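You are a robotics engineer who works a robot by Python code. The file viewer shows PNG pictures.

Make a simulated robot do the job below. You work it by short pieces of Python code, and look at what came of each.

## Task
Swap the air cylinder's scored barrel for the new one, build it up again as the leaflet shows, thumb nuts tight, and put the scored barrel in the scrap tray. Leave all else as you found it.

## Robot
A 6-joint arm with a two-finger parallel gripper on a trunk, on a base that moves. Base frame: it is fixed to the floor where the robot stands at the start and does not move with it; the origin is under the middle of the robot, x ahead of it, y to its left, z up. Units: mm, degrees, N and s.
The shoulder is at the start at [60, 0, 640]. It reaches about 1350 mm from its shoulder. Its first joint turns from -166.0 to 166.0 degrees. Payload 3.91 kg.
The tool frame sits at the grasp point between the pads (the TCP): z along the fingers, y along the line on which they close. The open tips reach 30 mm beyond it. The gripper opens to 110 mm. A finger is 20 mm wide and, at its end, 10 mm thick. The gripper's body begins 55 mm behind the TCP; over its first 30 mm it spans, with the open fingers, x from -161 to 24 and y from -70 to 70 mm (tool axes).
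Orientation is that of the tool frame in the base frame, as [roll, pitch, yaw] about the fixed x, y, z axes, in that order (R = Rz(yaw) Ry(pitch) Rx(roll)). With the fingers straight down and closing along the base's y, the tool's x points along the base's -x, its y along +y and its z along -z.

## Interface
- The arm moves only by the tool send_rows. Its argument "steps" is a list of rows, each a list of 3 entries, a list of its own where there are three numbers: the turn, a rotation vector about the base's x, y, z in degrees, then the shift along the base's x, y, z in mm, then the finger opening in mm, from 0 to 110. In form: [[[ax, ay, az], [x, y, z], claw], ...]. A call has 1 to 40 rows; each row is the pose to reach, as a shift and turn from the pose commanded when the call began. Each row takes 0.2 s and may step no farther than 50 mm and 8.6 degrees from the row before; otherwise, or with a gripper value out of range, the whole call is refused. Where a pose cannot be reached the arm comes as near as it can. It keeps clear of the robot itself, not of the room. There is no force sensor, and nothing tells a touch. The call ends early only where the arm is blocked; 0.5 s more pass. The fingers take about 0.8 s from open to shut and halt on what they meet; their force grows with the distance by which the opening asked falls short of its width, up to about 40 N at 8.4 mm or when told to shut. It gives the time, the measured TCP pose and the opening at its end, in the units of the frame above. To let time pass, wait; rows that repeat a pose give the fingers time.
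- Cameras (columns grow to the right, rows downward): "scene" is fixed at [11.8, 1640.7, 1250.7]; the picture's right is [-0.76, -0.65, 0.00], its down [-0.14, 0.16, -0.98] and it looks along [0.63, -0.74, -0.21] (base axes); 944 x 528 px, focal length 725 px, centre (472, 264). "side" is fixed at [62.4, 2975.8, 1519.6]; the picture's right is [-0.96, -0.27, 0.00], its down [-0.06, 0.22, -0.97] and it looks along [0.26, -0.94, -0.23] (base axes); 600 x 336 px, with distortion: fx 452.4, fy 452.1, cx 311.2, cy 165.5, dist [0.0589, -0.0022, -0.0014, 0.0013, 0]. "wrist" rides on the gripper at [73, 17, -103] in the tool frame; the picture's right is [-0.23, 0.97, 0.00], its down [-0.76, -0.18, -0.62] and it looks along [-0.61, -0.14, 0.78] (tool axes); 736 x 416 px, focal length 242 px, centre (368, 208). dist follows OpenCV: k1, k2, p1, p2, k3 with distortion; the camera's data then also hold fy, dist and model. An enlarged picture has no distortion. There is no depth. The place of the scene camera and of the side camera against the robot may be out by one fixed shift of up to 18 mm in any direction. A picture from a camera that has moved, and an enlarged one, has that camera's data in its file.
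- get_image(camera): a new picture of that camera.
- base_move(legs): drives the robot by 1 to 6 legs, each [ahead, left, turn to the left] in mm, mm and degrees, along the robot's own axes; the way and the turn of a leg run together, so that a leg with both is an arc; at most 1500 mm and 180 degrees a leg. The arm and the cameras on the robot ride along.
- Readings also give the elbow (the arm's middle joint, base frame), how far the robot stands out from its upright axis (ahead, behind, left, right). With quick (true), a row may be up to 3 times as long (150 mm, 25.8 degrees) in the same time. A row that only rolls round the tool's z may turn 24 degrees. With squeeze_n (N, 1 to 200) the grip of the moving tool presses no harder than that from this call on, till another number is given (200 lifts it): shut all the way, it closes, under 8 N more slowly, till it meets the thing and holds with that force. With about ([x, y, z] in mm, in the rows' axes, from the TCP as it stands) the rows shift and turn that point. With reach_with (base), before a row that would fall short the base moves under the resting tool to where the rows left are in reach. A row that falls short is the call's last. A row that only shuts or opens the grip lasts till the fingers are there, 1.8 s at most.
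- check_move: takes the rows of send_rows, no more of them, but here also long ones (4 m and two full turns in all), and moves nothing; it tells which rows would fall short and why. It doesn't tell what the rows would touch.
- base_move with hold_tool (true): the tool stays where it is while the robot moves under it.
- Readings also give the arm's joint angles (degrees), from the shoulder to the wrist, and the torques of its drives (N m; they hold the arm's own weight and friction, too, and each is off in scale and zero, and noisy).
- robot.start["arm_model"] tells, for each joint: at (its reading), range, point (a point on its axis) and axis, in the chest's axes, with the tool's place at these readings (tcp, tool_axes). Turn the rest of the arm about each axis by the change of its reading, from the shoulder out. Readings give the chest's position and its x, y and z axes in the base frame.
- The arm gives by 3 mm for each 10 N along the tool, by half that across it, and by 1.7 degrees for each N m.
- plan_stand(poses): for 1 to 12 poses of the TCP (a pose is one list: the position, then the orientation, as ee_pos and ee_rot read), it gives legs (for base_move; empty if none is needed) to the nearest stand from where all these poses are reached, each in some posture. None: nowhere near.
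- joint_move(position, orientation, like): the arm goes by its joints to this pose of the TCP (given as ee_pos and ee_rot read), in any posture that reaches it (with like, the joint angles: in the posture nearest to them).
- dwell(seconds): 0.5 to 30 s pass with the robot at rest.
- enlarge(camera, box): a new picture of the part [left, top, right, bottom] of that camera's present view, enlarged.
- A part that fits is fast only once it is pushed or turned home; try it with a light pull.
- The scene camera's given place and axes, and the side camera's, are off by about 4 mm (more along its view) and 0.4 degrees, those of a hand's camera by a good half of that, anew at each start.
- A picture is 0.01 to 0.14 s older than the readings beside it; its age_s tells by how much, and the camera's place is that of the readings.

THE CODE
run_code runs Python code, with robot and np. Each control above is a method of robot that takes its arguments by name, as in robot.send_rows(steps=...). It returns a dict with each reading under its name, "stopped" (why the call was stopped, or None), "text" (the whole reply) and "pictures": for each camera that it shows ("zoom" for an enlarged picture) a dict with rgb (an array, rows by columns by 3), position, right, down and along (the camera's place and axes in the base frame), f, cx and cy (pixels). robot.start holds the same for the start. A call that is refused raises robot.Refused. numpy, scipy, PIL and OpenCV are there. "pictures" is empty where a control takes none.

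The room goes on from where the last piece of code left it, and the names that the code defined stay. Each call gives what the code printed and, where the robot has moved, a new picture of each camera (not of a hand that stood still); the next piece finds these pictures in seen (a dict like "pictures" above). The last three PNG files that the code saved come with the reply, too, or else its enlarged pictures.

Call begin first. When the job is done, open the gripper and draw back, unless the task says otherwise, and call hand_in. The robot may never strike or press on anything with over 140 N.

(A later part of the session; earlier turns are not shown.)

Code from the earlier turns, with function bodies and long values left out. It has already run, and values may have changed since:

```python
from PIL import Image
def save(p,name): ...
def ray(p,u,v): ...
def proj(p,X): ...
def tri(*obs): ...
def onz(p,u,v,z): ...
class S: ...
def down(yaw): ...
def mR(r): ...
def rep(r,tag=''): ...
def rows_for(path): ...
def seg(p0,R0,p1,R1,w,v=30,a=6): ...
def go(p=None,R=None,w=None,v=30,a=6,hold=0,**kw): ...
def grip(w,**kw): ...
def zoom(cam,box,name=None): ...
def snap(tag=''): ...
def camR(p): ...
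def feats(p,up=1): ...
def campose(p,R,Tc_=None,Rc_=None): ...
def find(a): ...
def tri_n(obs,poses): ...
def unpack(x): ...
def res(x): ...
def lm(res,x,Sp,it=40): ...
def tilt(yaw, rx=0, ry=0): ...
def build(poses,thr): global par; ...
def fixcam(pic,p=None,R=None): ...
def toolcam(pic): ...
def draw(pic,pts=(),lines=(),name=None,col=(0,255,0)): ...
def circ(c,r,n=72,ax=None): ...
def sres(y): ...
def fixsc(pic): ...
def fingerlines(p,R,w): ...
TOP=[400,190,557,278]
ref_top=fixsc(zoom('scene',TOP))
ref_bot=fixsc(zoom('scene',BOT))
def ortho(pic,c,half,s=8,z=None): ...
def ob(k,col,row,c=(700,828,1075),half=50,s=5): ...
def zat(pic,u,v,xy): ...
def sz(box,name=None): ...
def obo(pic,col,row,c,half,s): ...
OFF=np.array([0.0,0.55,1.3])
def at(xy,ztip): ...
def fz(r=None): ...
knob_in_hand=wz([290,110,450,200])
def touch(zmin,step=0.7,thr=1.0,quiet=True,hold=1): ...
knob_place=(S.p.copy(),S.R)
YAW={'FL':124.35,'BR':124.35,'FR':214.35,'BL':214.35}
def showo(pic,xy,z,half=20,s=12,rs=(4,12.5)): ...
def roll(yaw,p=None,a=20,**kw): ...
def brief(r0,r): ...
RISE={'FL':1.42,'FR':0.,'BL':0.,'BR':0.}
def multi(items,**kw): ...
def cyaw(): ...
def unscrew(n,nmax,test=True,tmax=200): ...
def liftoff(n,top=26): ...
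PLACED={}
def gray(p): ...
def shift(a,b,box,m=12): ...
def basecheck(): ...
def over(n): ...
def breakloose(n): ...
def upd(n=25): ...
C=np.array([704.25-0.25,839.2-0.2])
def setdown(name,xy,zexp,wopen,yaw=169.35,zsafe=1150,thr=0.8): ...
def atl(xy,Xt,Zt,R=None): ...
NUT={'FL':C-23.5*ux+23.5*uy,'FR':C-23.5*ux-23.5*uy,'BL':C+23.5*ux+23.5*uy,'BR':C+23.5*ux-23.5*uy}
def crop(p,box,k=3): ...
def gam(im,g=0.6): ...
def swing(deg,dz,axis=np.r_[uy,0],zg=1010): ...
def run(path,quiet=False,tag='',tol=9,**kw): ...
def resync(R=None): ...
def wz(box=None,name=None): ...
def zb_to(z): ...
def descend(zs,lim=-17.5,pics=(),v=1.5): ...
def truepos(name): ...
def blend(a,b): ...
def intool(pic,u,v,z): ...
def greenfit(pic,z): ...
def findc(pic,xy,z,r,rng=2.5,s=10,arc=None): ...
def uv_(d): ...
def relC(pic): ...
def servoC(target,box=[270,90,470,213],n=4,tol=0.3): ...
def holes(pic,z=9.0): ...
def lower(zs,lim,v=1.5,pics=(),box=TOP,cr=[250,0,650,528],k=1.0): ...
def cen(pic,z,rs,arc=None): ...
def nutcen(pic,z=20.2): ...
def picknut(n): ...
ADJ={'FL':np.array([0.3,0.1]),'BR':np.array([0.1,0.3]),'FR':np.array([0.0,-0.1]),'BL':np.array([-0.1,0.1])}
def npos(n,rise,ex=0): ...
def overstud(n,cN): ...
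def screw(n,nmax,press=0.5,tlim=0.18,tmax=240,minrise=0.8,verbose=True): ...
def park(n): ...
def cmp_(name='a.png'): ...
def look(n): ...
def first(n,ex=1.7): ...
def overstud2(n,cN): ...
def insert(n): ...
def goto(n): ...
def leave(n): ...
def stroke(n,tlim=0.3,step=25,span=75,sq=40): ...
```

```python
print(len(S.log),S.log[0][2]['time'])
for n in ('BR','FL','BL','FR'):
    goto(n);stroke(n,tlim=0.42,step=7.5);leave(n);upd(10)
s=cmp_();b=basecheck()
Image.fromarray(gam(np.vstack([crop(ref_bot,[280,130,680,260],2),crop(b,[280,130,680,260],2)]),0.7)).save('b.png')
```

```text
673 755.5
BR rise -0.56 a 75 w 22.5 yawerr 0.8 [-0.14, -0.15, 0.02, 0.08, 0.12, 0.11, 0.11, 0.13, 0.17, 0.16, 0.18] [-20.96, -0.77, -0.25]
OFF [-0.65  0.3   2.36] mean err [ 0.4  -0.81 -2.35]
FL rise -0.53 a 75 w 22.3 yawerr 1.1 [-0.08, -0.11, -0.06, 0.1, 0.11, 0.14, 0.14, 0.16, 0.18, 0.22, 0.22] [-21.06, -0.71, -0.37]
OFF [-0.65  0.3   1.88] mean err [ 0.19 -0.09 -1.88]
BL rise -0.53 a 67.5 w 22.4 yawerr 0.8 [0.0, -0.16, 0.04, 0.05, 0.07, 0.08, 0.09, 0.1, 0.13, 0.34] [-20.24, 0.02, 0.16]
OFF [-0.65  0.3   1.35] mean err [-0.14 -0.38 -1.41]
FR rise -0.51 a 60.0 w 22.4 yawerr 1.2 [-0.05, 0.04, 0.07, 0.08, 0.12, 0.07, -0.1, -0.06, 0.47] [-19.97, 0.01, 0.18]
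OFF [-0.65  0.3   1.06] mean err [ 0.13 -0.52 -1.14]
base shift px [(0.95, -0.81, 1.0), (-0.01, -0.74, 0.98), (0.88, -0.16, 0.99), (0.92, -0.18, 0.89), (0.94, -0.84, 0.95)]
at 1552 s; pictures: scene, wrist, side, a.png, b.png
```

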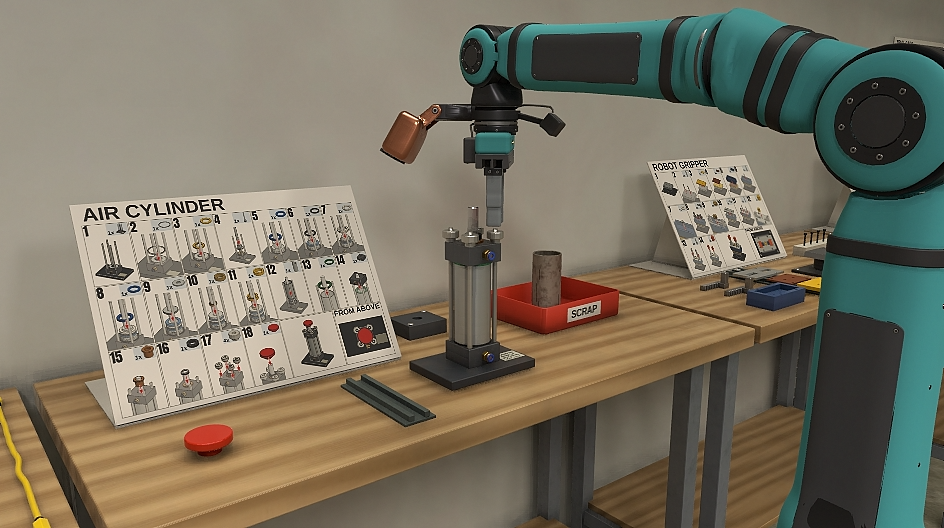

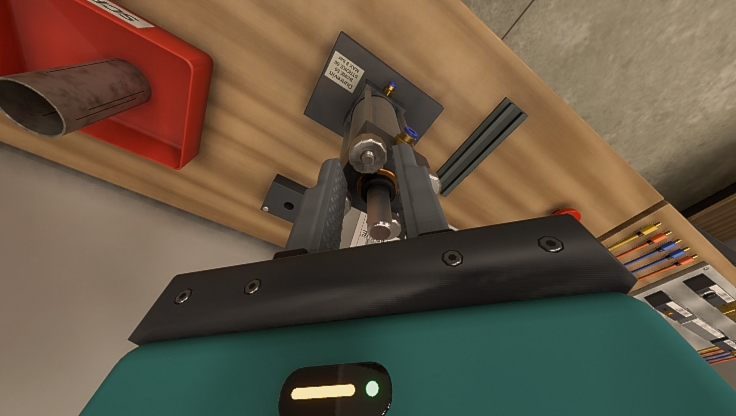

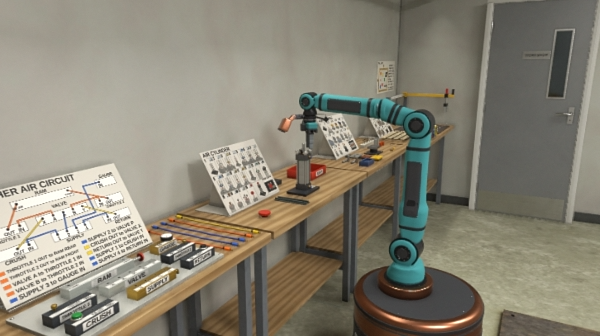

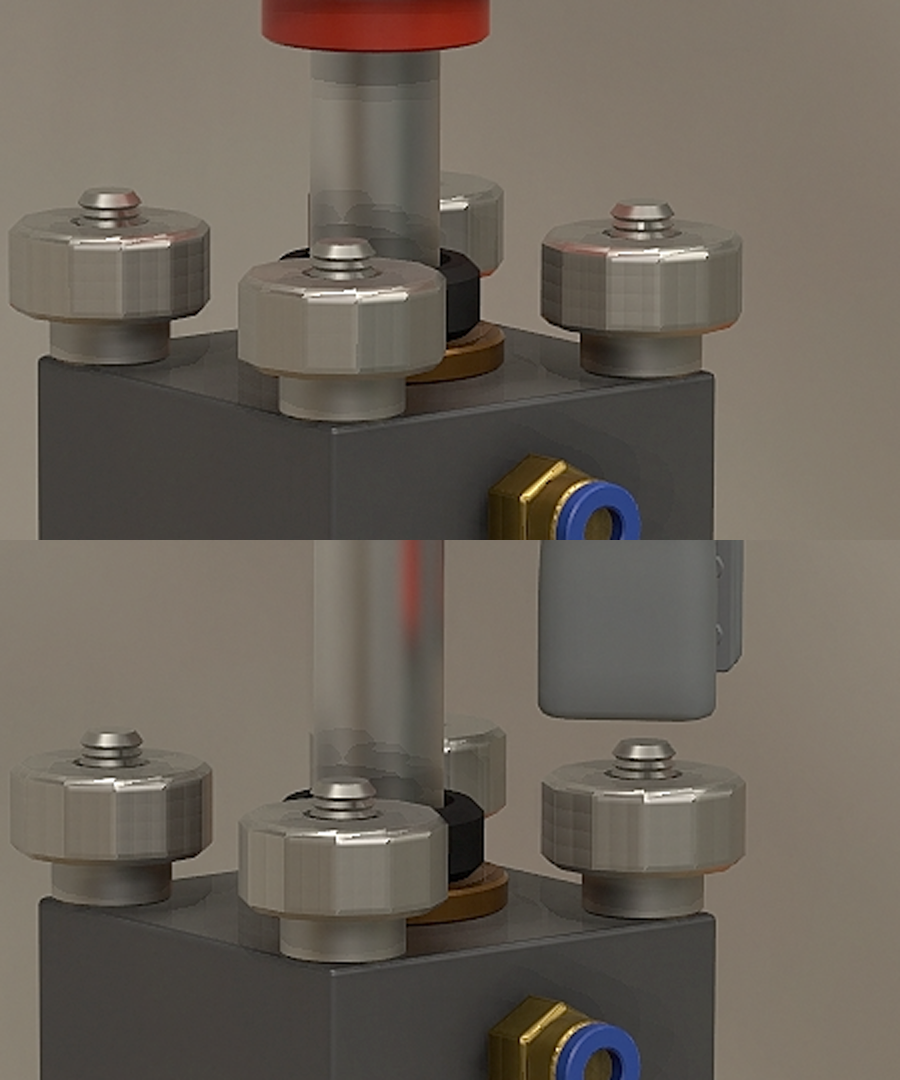

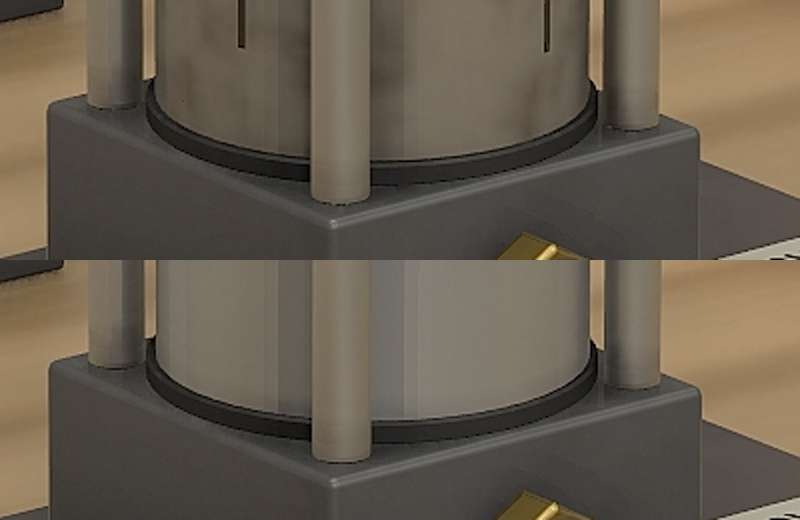

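```python
RES={}
for n in ('FL','BR','BL','FR'):
    goto(n);RES[n]=stroke(n,tlim=0.52,step=3,span=60 if n in('FL','BR') else 24);b=basecheck();leave(n);upd(10)
print(RES);s=cmp_()
```

```text
FL rise -0.74 a 60 w 22.2 yawerr 1.4 [-0.14, 0.17, 0.15, 0.08, 0.04, -0.06, 0.01, -0.02, -0.13, -0.09, 0.08, 0.2, 0.21, 0.27, 0.22, 0.26, 0.26, 0.26, 0.29, 0.29, 0.33] [-20.89, -0.58, -0.42]
base shift px [(0.97, -0.86, 1.0), (-0.08, -0.74, 0.97), (0.89, -0.14, 0.99), (0.94, -0.18, 0.89), (0.19, -0.01, 0.95)]
OFF [-0.65  0.3   0.64] mean err [ 0.28 -0.33 -0.64]
BR rise -0.77 a 60 w 22.5 yawerr 1.2 [-0.14, 0.06, 0.16, 0.08, 0.11, -0.03, -0.07, -0.08, -0.21, -0.19, -0.03, 0.17, 0.23, 0.25, 0.25, 0.28, 0.26, 0.29, 0.3, 0.3, 0.32] [-18.84, -0.42, 0.17]
base shift px [(0.98, -0.85, 1.0), (-0.1, -0.73, 0.98), (0.91, -0.14, 1.0), (0.97, -0.16, 0.9), (0.13, -0.06, 0.96)]
OFF [-0.65  0.3   0.78] mean err [ 0.78 -0.27 -0.77]
BL rise -0.62 a 24 w 22.3 yawerr 1.1 [-0.11, -0.02, -0.04, -0.12, -0.22, -0.32, -0.03, 0.17, 0.37] [-20.53, 0.08, 0.57]
base shift px [(0.99, -0.88, 0.99), (-0.15, -0.73, 0.98), (0.91, -0.14, 1.0), (0.97, -0.16, 0.91), (0.17, -0.01, 0.95)]
OFF [-0.65  0.3   0.27] mean err [ 0.47 -0.4  -0.41]
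FR rise -0.56 a 15 w 22.6 yawerr 1.2 [-0.01, -0.14, -0.36, -0.07, 0.32, 0.46] [-20.25, 0.06, 0.39]
base shift px [(0.98, -0.85, 1.0), (-0.09, -0.76, 0.98), (0.92, -0.12, 1.0), (0.97, -0.15, 0.91), (0.13, -0.06, 0.96)]
OFF [-0.65  0.3  -0.16] mean err [ 0.19 -0.67 -0.03]
{'FL': False, 'BR': False, 'BL': False, 'FR': True}
at 1621 s; pictures: scene, wrist, side, a.png
```

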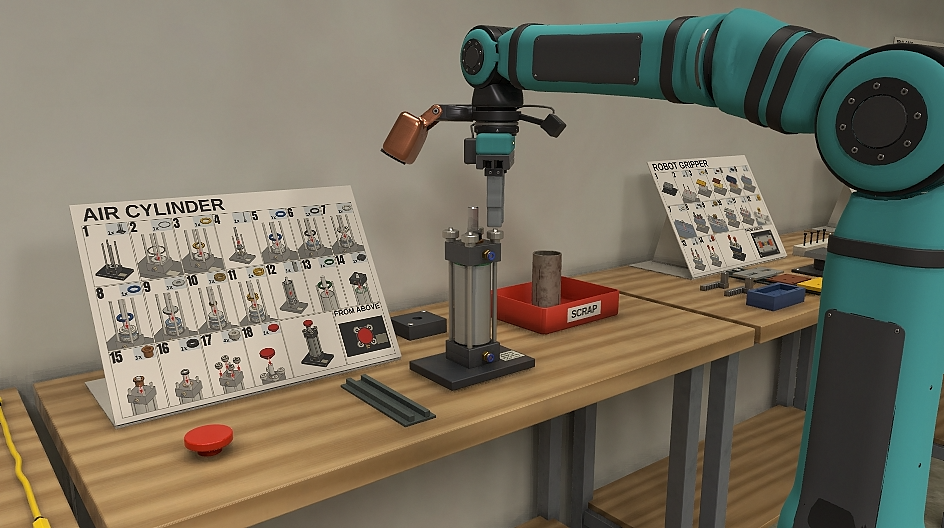

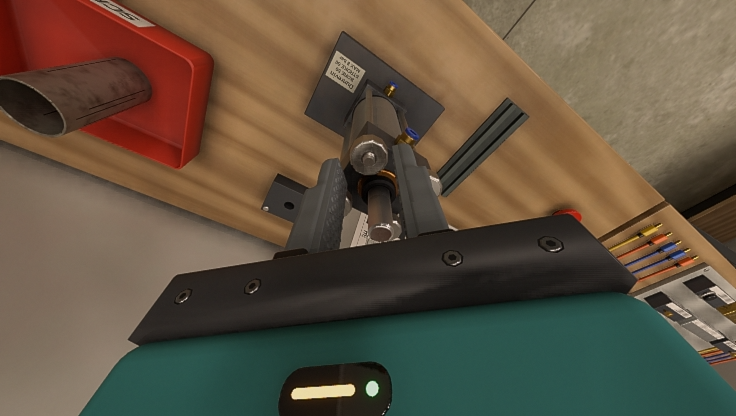

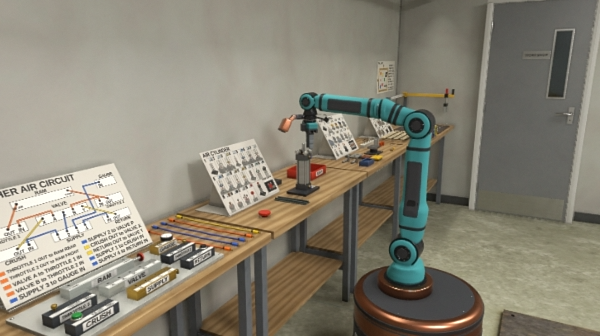

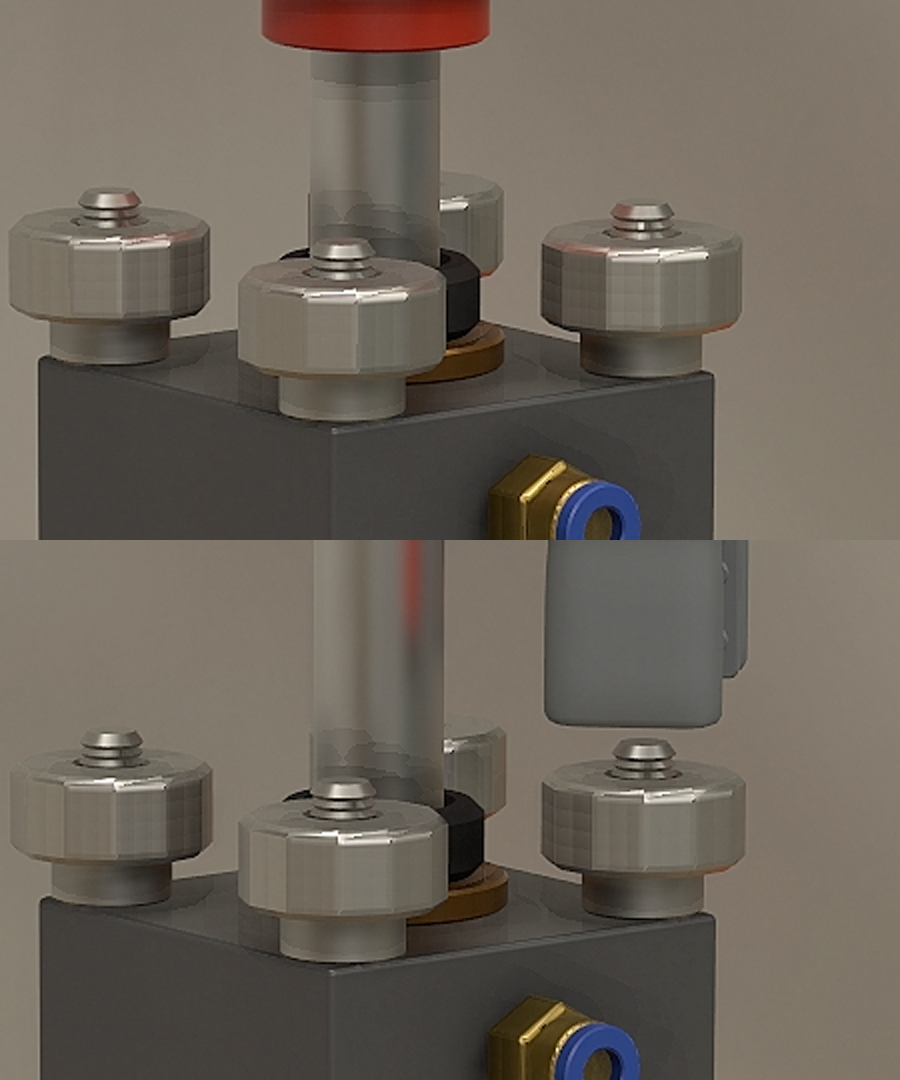

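```python
def final(n,a0,tlim=0.55,step=3,span=54):
    y0=YAW[n]+37.5-a0;p=npos(n,0)
    ra=multi([(S.p,cyaw(),30,24,0),(p,y0,30,24,0)])
    r=multi([(p,y0,0,24,0)],squeeze_n=40);out=[(r['joint torques'][6],r['width'])];a=0;hit=False
    while a<span-1e-6:
        a+=step
        r=go(p-[0,0,0.3],y0-a,a=4,quiet=True);out.append((r['joint torques'][6],r['width']))
        if out[-1][0]+0.1>tlim and out[-2][0]+0.1>tlim-0.06: hit=True;break
    print(n,'a',a,f"yawerr {r['ee_rot'][2]%360-(y0-a)%360:.1f}",out);return hit
for n in RISE: RISE[n]=0
for n,a0 in (('BL',19),('FL',0),('BR',0),('FR',9)):
    goto(n);RES[n]=final(n,a0);b=basecheck();leave(n);upd(10)
print(RES);s=cmp_()
```

```text
BL a 54 yawerr 1.1 [(-0.01, 22.3), (0.28, 22.3), (0.53, 22.5), (0.37, 22.7), (0.29, 23.2), (0.21, 23.3), (0.32, 23.6), (0.11, 23.7), (0.05, 23.6), (0.14, 23.7), (-0.01, 23.6), (0.03, 23.5), (-0.18, 23.2), (-0.09, 22.9), (-0.25, 22.6), (-0.05, 22.2), (0.31, 22.2), (0.43, 22.2), (0.49, 22.8)]
base shift px [(0.97, -0.85, 1.0), (-0.18, -0.74, 0.98), (0.92, -0.11, 1.0), (0.98, -0.14, 0.92), (0.11, -0.06, 0.96)]
OFF [-0.65  0.3   0.89] mean err [-0.38 -0.54 -0.8 ]
FL a 54 yawerr 0.5 [(-0.16, 23.2), (-0.07, 23.1), (-0.15, 22.8), (-0.1, 22.3), (0.12, 22.0), (0.29, 22.2), (0.35, 22.2), (0.15, 22.3), (0.35, 22.3), (0.22, 22.7), (0.33, 22.8), (0.27, 23.0), (0.25, 23.2), (0.16, 23.5), (0.26, 23.5), (0.18, 23.6), (0.19, 23.6), (0.08, 23.8), (0.12, 23.5)]
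base shift px [(0.99, -0.9, 1.0), (-0.27, -0.74, 0.97), (0.94, -0.1, 1.0), (1.0, -0.14, 0.92), (0.15, -0.04, 0.95)]
OFF [-0.65  0.3   0.77] mean err [ 0.14 -0.36 -0.8 ]
BR a 54 yawerr 0.1 [(-0.01, 23.1), (-0.17, 23.1), (-0.14, 22.6), (-0.18, 22.3), (0.17, 22.3), (0.26, 22.3), (0.34, 22.4), (0.36, 22.4), (0.44, 22.4), (0.25, 22.7), (0.22, 23.1), (0.23, 23.1), (0.14, 23.7), (0.25, 23.8), (0.16, 23.8), (0.15, 23.4), (0.08, 23.3), (0.0, 23.5), (-0.08, 23.0)]
base shift px [(1.0, -0.92, 1.0), (-0.22, -0.79, 0.98), (0.94, -0.1, 1.0), (1.03, -0.13, 0.93), (0.08, -0.1, 0.96)]
OFF [-0.65  0.3   0.38] mean err [-0.08 -0.69 -0.5 ]
FR a 54 yawerr 1.2 [(-0.1, 22.2), (0.3, 22.2), (0.45, 22.4), (0.36, 23.0), (0.26, 22.9), (0.32, 23.4), (0.29, 23.8), (0.14, 23.9), (0.1, 23.8), (0.06, 23.5), (-0.04, 23.4), (0.03, 23.5), (-0.17, 23.1), (-0.14, 22.7), (-0.23, 22.1), (-0.02, 22.1), (0.28, 22.1), (0.45, 22.4), (0.33, 22.6)]
base shift px [(1.0, -0.95, 1.0), (-0.25, -0.79, 0.98), (0.94, -0.08, 1.0), (1.04, -0.12, 0.93), (0.08, -0.09, 0.96)]
OFF [-0.65  0.3   0.62] mean err [ 0.05 -0.66 -0.36]
{'FL': False, 'BR': False, 'BL': True, 'FR': False}
at 1704 s; pictures: scene, wrist, side, a.png
```

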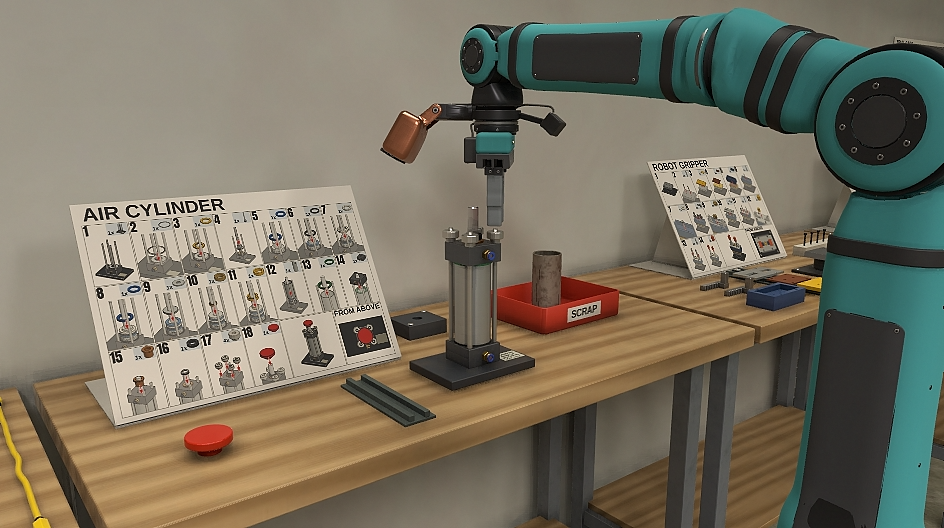

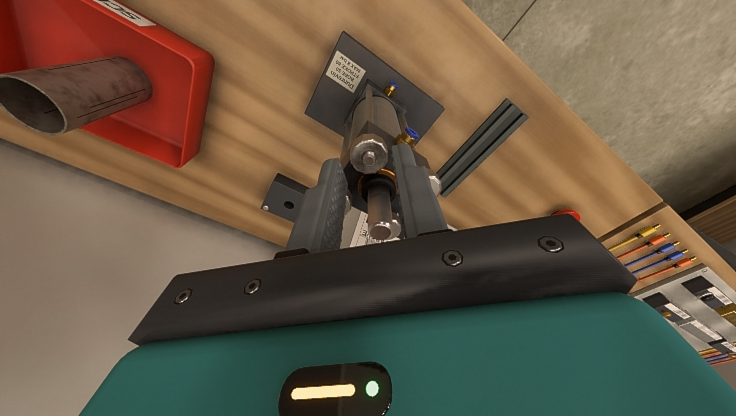

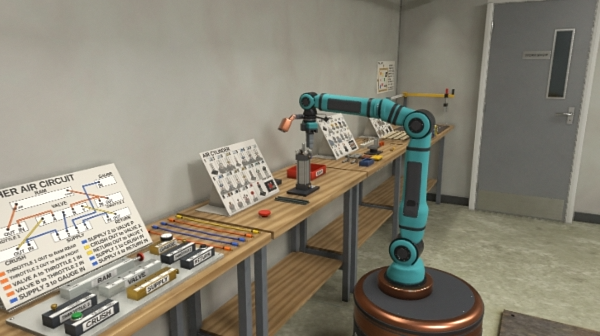

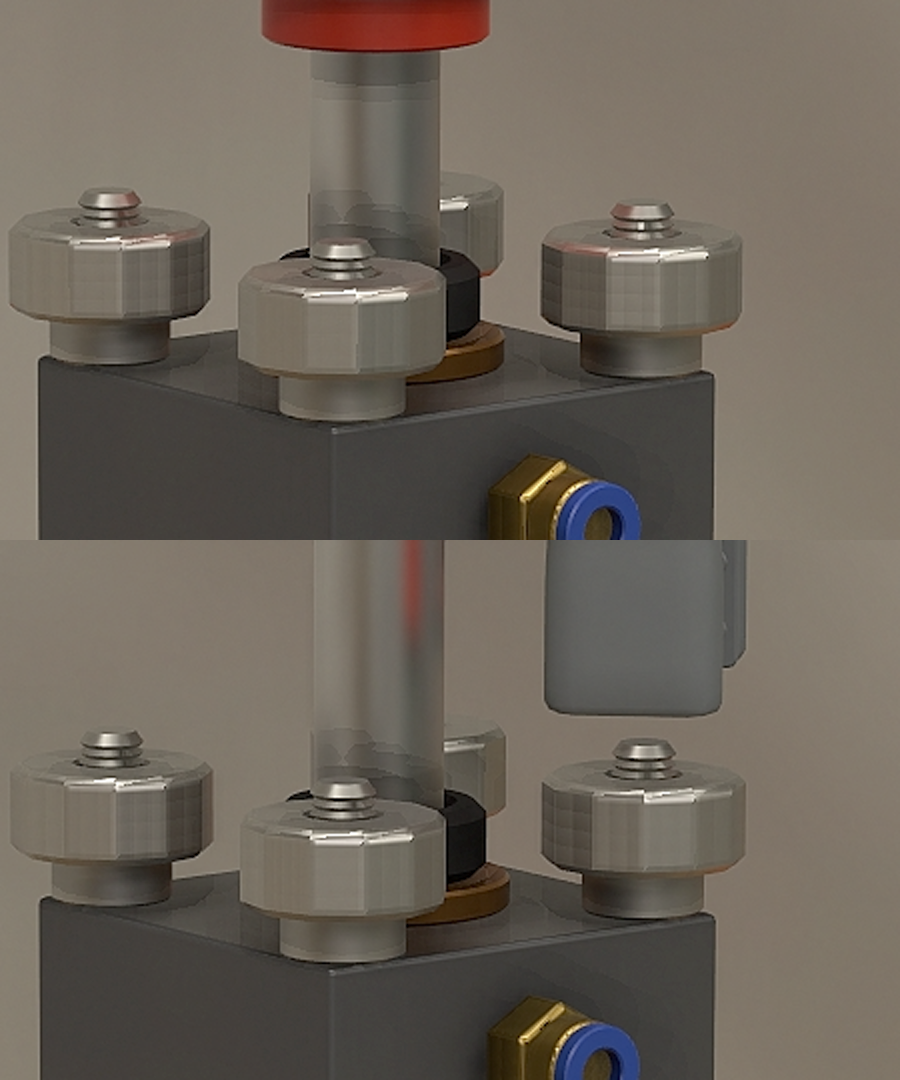

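```python
s_a=sz(TOP)
goto('FL');final('FL',6,tlim=0.9,step=3,span=24);leave('FL');upd(10)
go([S.p[0],S.p[1],1160],v=20,quiet=True)
s_b=sz(TOP)
Image.fromarray(gam(np.hstack([crop(x,[250,180,650,500],1.4) for x in (ref_top,s_a,s_b)]),0.75)).save('a.png');basecheck()
print(knob_place, truepos('knob') if 'knob' in PLACED else None, PLACED.keys())
save(knob_in_hand,'b.png')
```

```text
FL a 24 yawerr 0.8 [(0.04, 23.5), (0.01, 23.5), (-0.09, 23.4), (-0.05, 23.6), (-0.24, 23.1), (-0.19, 22.9), (-0.14, 22.1), (0.01, 22.2), (0.24, 22.2)]
OFF [-0.65  0.3  -0.08] mean err [ 0.12 -0.79  0.14]
base shift px [(1.0, -0.95, 1.0), (-0.34, -0.76, 0.98), (0.95, -0.08, 1.0), (1.05, -0.12, 0.94), (0.09, -0.08, 0.96)]
(array([ 760. , 1245. ,  888.8]), Rotation.from_matrix(array([[-9.82774447e-01,  1.84809053e-01,  2.26325816e-17],
                            [ 1.84809053e-01,  9.82774447e-01,  1.20355158e-16],
                            [-1.54074396e-33,  1.22464680e-16, -1.00000000e+00]]))) None dict_keys(['FL', 'BR', 'FR', 'BL', 'wiper', 'bush', 'cap', 'ring'])
at 1720 s; pictures: scene, wrist, side, a.png, b.png
```

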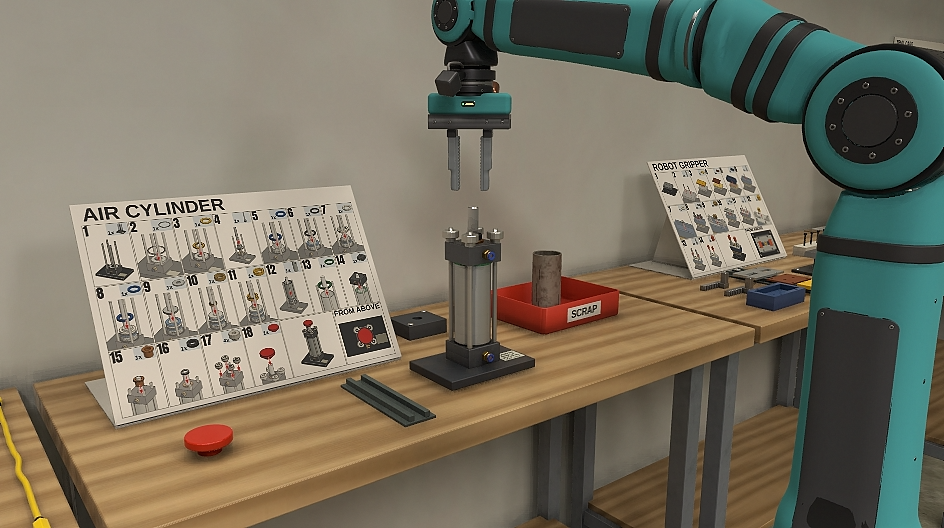

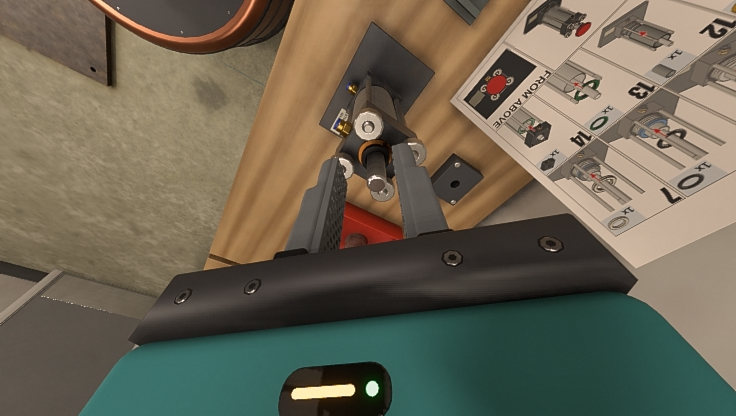

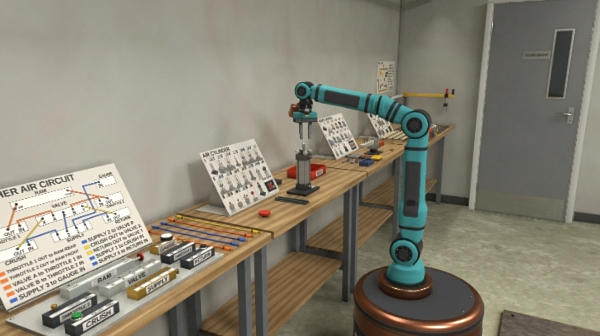

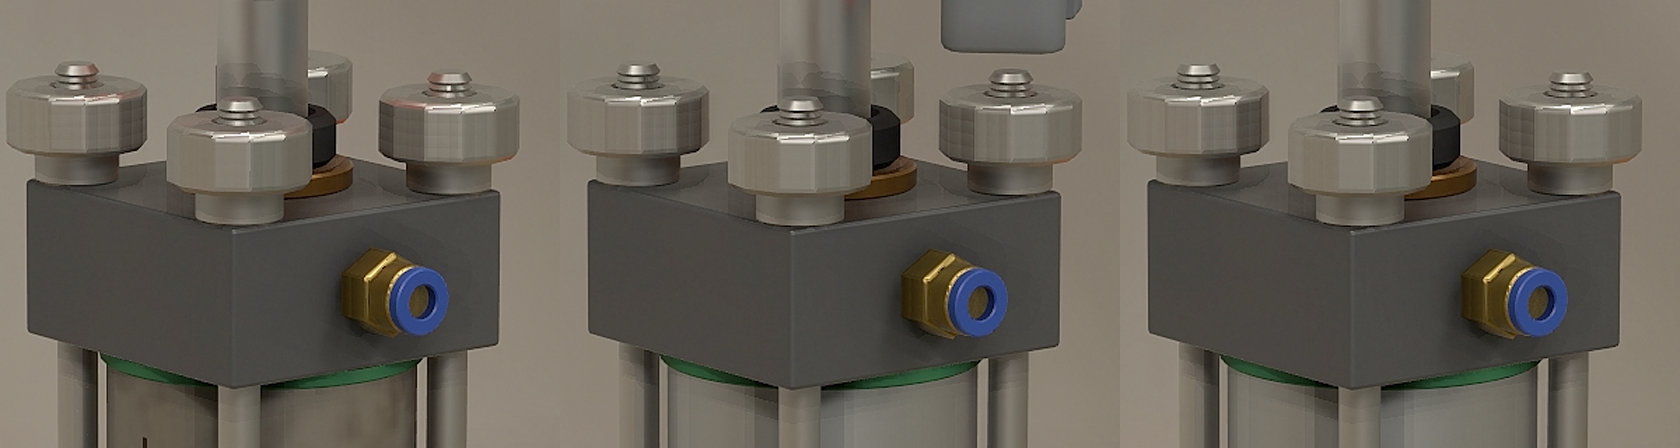

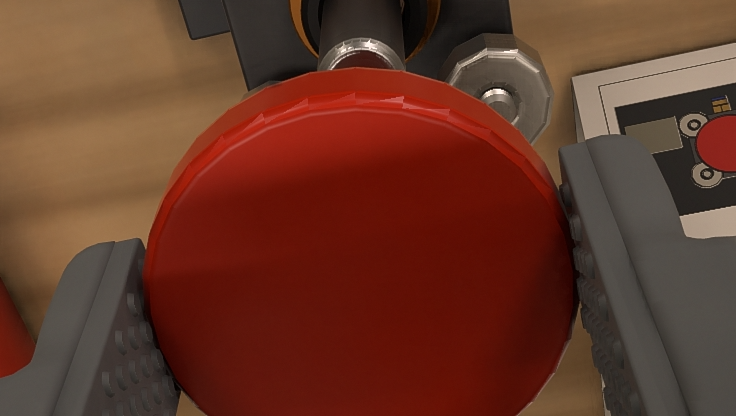

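```python
for n,a0 in (('FL',26),('BR',19)):
    goto(n);final(n,a0,tlim=0.9,step=2,span=16);leave(n);upd(10)
basecheck()
go([S.p[0],S.p[1],1160],v=20,quiet=True)
pk=np.array([759.5,1244.5,889.3])+OFF
go([pk[0],pk[1],1160],169.35,w=75,v=40,a=8,quiet=True)
go(pk+[0,0,45],v=40,quiet=True)
go(pk+[0,0,20],v=10,hold=1)
w=wz([290,110,450,200],'a.png')
print(findc(w,[759.5,1244.5],849+21.8,25.5,rng=4))
print('ref',findc(toolcam(knob_in_hand),[0,0],18.0,25.5,rng=4))
```

```text
FL a 16 yawerr 1.1 [(-0.09, 22.3), (0.06, 22.4), (0.23, 22.4), (0.31, 22.3), (0.34, 22.4), (0.32, 22.7), (0.35, 22.4), (0.31, 22.5), (0.34, 22.8)]
OFF [-0.65  0.3   0.42] mean err [ 0.12 -0.63 -0.25]
BR a 16 yawerr 0.8 [(-0.05, 22.5), (0.3, 22.5), (0.41, 22.4), (0.34, 22.8), (0.39, 22.8), (0.43, 23.1), (0.31, 23.1), (0.23, 23.7), (0.28, 23.6)]
OFF [-0.65  0.3   0.27] mean err [ 0.19 -0.77 -0.42]
base shift px [(1.0, -0.97, 1.0), (-0.75, -0.82, 0.98), (1.0, 0.02, 1.0), (1.11, -0.05, 0.98), (0.05, -0.08, 0.98)]
 t 1749.9 pos [759.6, 1243.7, 910.1] rot [-179.8, -0.1, 169.6] w 74.9 err [ 0.8 -1.1  0.5] [-0.18  0.13  0.25] j [-44.2, 8.0, 0.0, 97.6, -0.1, 74.4, 39.2] tq [0.4, -34.73, -1.62, -20.61, -0.26, -0.06, -0.06] 
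(array([ 755.5, 1247.5]), 1.74)
ref (array([0.1, 1.8]), 1.71)
at 1750 s; pictures: scene, wrist, side, a.png
```

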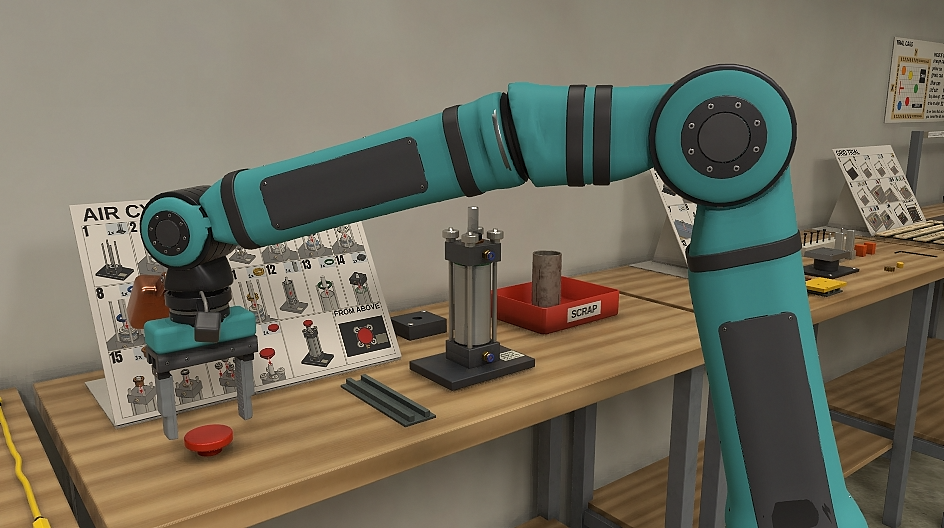

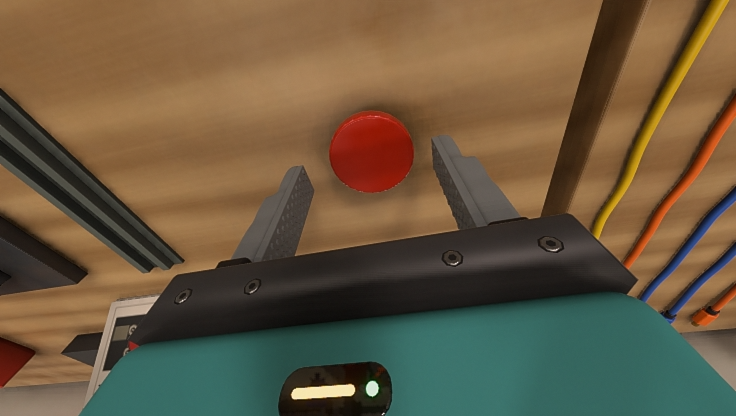

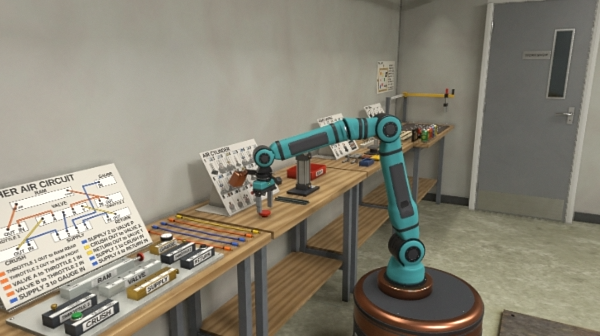

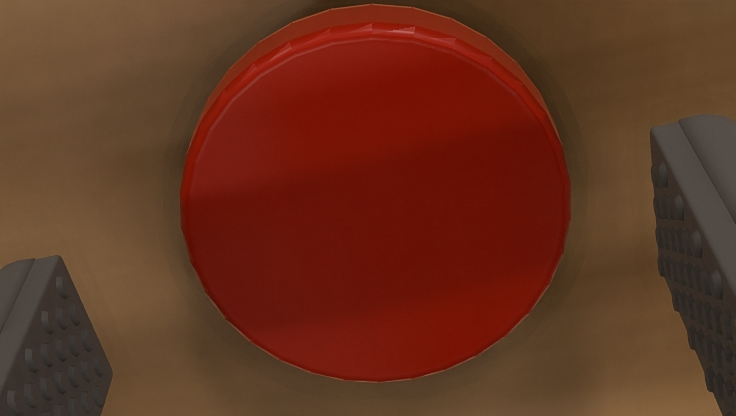

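```python
go(pk,v=6,hold=1)
w=wz([290,110,450,200])
A=showo(toolcam(knob_in_hand),[0,0],18.0,half=35,s=8,rs=(24,27));B=showo(toolcam(w),[0,0],18.0,half=35,s=8,rs=(24,27))
Image.fromarray(gam(np.hstack([A,B]),0.7)).save('a.png')
for r_ in (23.5,24,24.5):print(r_,findc(toolcam(knob_in_hand),[0,0],18.0,r_,rng=4,arc=(-80,80)),findc(toolcam(w),[0,0],18.0,r_,rng=4,arc=(-80,80)))
```

```text
t 1751.2 pos [758.2, 1242.7, 889.3] rot [-179.9, -0.1, 169.6] w 74.9 err [-0.6 -2.1 -0.3] [-0.08  0.12  0.25] j [-44.2, 8.4, 0.0, 99.3, -0.1, 72.3, 39.1] tq [1.08, -35.05, -1.78, -20.33, -0.17, -0.09, -0.13] 
23.5 (array([ 2.7, -2.7]), 2.45) (array([ 2.8, -1.6]), 2.16)
24 (array([ 2.4, -2.2]), 2.04) (array([ 3.2, -0.4]), 2.03)
24.5 (array([ 2.1, -1.8]), 1.93) (array([ 2.7, -0.2]), 2.04)
at 1751 s; pictures: scene, wrist, side, a.png
```

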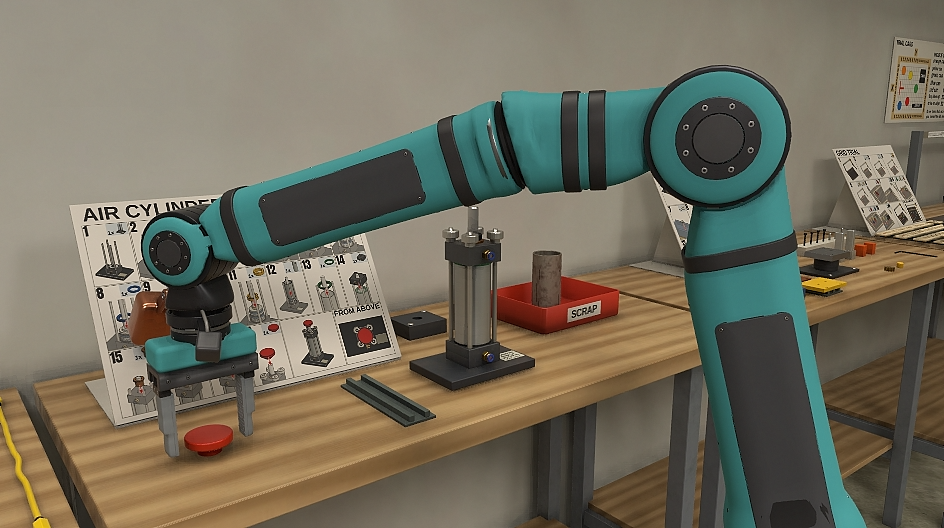

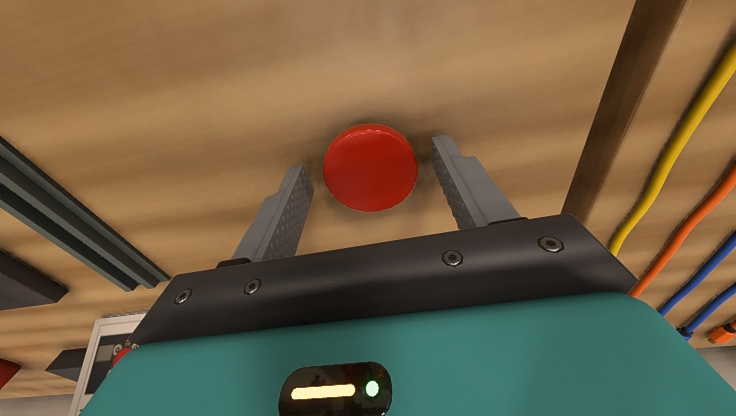

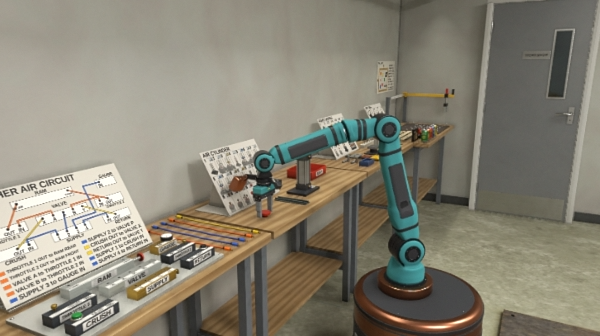

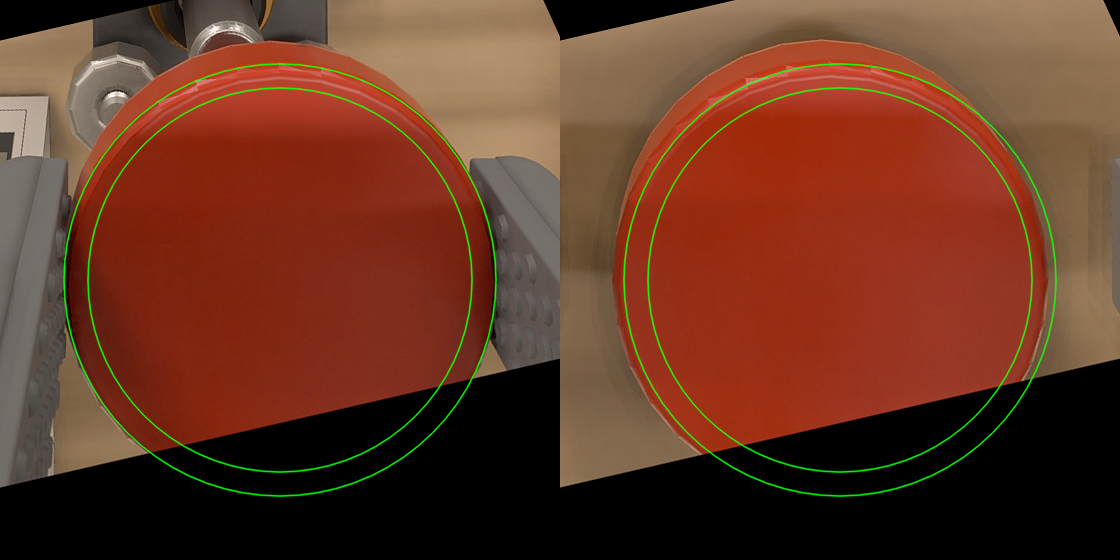

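```python
d=S.R.apply([0.2,1.2,0]);go(S.p+[d[0],d[1],0],hold=1,quiet=True)
grip(0,squeeze_n=40)
go(S.p+[0,0,5],v=2.5,quiet=True);go(S.p+[0,0,50],v=15,quiet=True)
go([S.p[0],S.p[1],1180],v=35,quiet=True)
pr=np.array([C[0]+0.0,C[1]+0.4])
go([*pr,1180],v=35,quiet=True)
go([*pr,1155],v=8,hold=2)
w=wz([290,110,450,200]);s=sz([420,170,530,232])
A=showo(toolcam(knob_in_hand),[0,0],18.0,half=35,s=7.55,rs=(24,27));B=showo(toolcam(w),[0,0],18.0,half=35,s=7.55,rs=(24,27))
Image.fromarray(gam(np.hstack([A,B]),0.7)).save('b.png');save(s,'a.png')
```

```text
t 1752.7 pos [759.7, 1244.3, 889.4] rot [-180.0, -0.1, 169.4] w 53.0 err [ 0.8 -1.7 -0.2] [0.02 0.1  0.05] j [-44.3, 8.4, 0.0, 99.3, 0.0, 72.2, 39.2] tq [0.92, -35.23, -1.54, -21.27, -0.17, 0.03, -0.13] 
 t 1761.6 pos [704.0, 839.1, 1155.2] rot [-180.0, -0.1, 169.4] w 53.0 err [ 0.  -0.3  0.2] [0.02 0.1  0.05] j [-6.7, -4.1, 0.0, 85.5, 0.0, 98.5, 1.6] tq [0.86, -22.7, -1.64, -20.53, 0.0, -0.1, -0.12]
at 1762 s; pictures: scene, wrist, side, b.png, a.png
```

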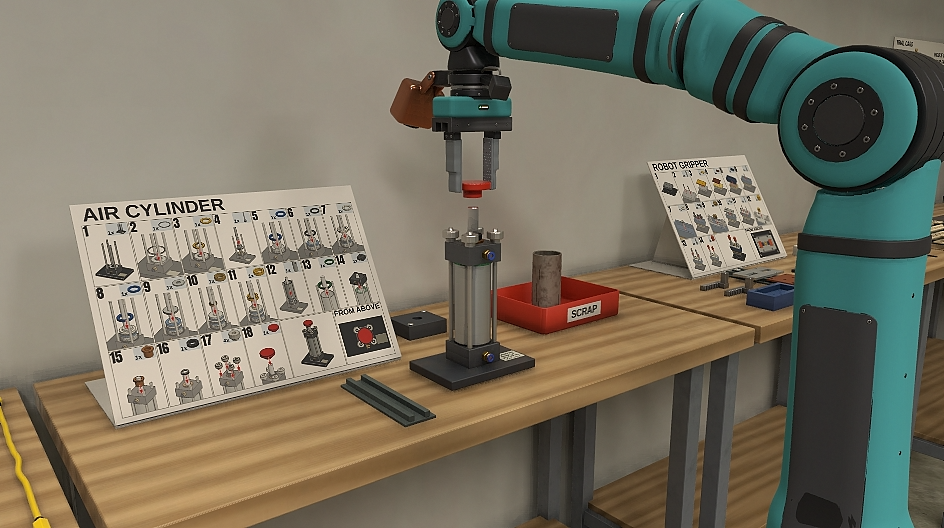

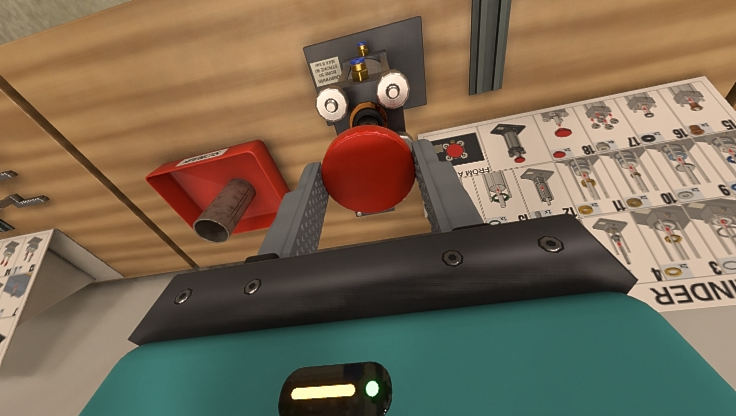

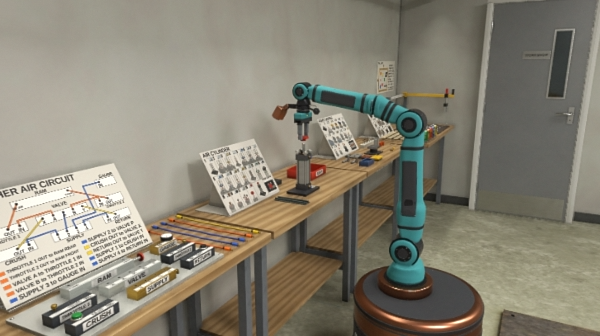

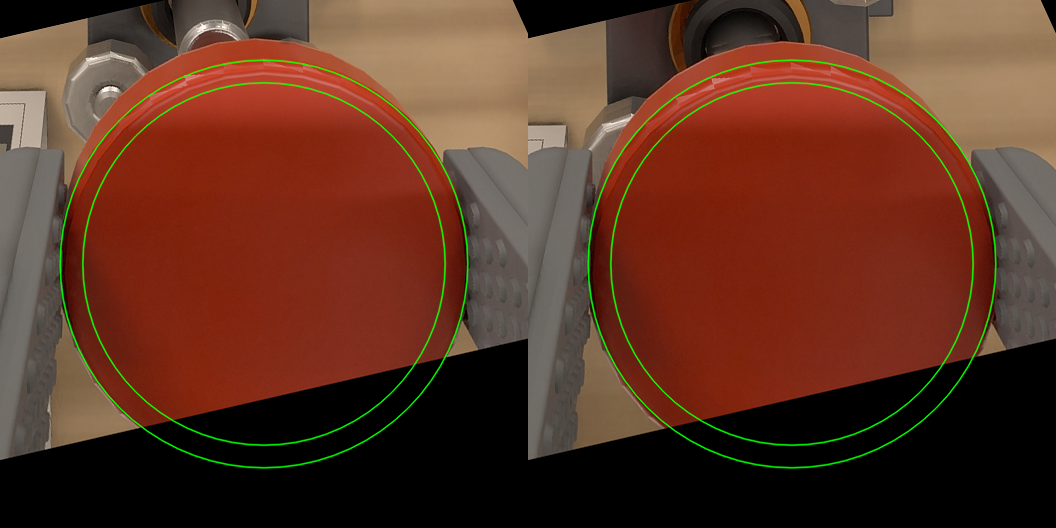

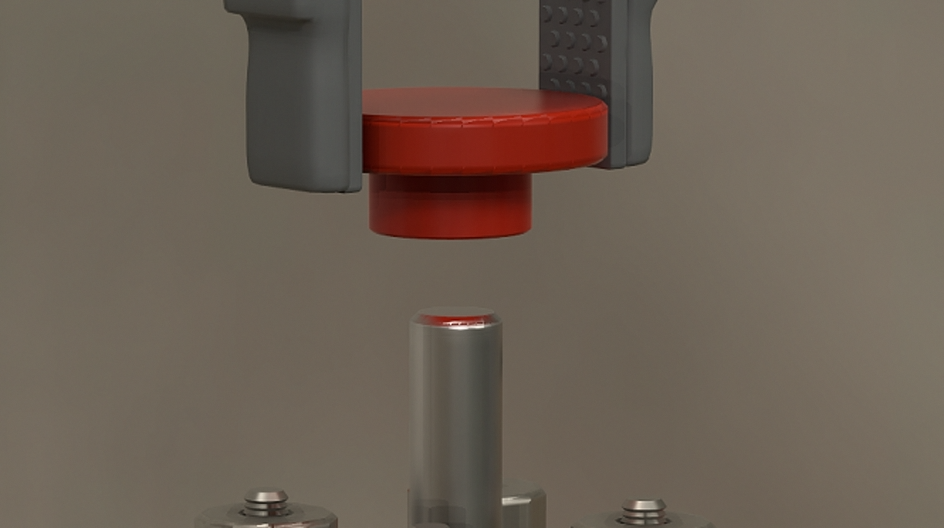

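```python
go([*pr,1185],v=10,hold=2,quiet=True)
w=wz([300,80,440,159]);t=toolcam(w);zt=S.p[2]-OFF[2]
print('rod top',findc(t,[0,0],zt-1100.5,6.5,rng=3,arc=(-90,90)))
for n in ('FL','FR'):
    q=S.R.inv().apply([*(NUT[n]-C),0])[:2];f=findc(t,q,zt-1068.5,3.0,rng=3);print(n,f[0]-q,f[1])
B=showo(t,[0,0],zt-1100.5,half=20,s=13,rs=(6.5,8))
Image.fromarray(gam(B,0.7)).save('b.png')
go([*(pr+[-0.7,-0.4]),1155],v=10,quiet=True)
go([*(pr+[-0.7,-0.4]),1143.5],v=4,hold=2)
s=sz([435,185,515,230],'a.png')
```

```text
rod top (array([0.5, 0.1]), 2.16)
FL [-0.2  0.6] 3.69
FR [0.4 0.4] 3.31
 t 1765.1 pos [703.7, 837.7, 1142.3] rot [-180.0, -0.1, 169.4] w 53.0 err [ 0.4 -1.3 -1.2] [0.02 0.1  0.05] j [-6.7, -4.4, 0.0, 87.1, 0.0, 97.3, 1.6] tq [0.49, -21.9, -1.57, -21.07, -0.04, 0.02, -0.09]
at 1765 s; pictures: scene, wrist, side, b.png, a.png
```

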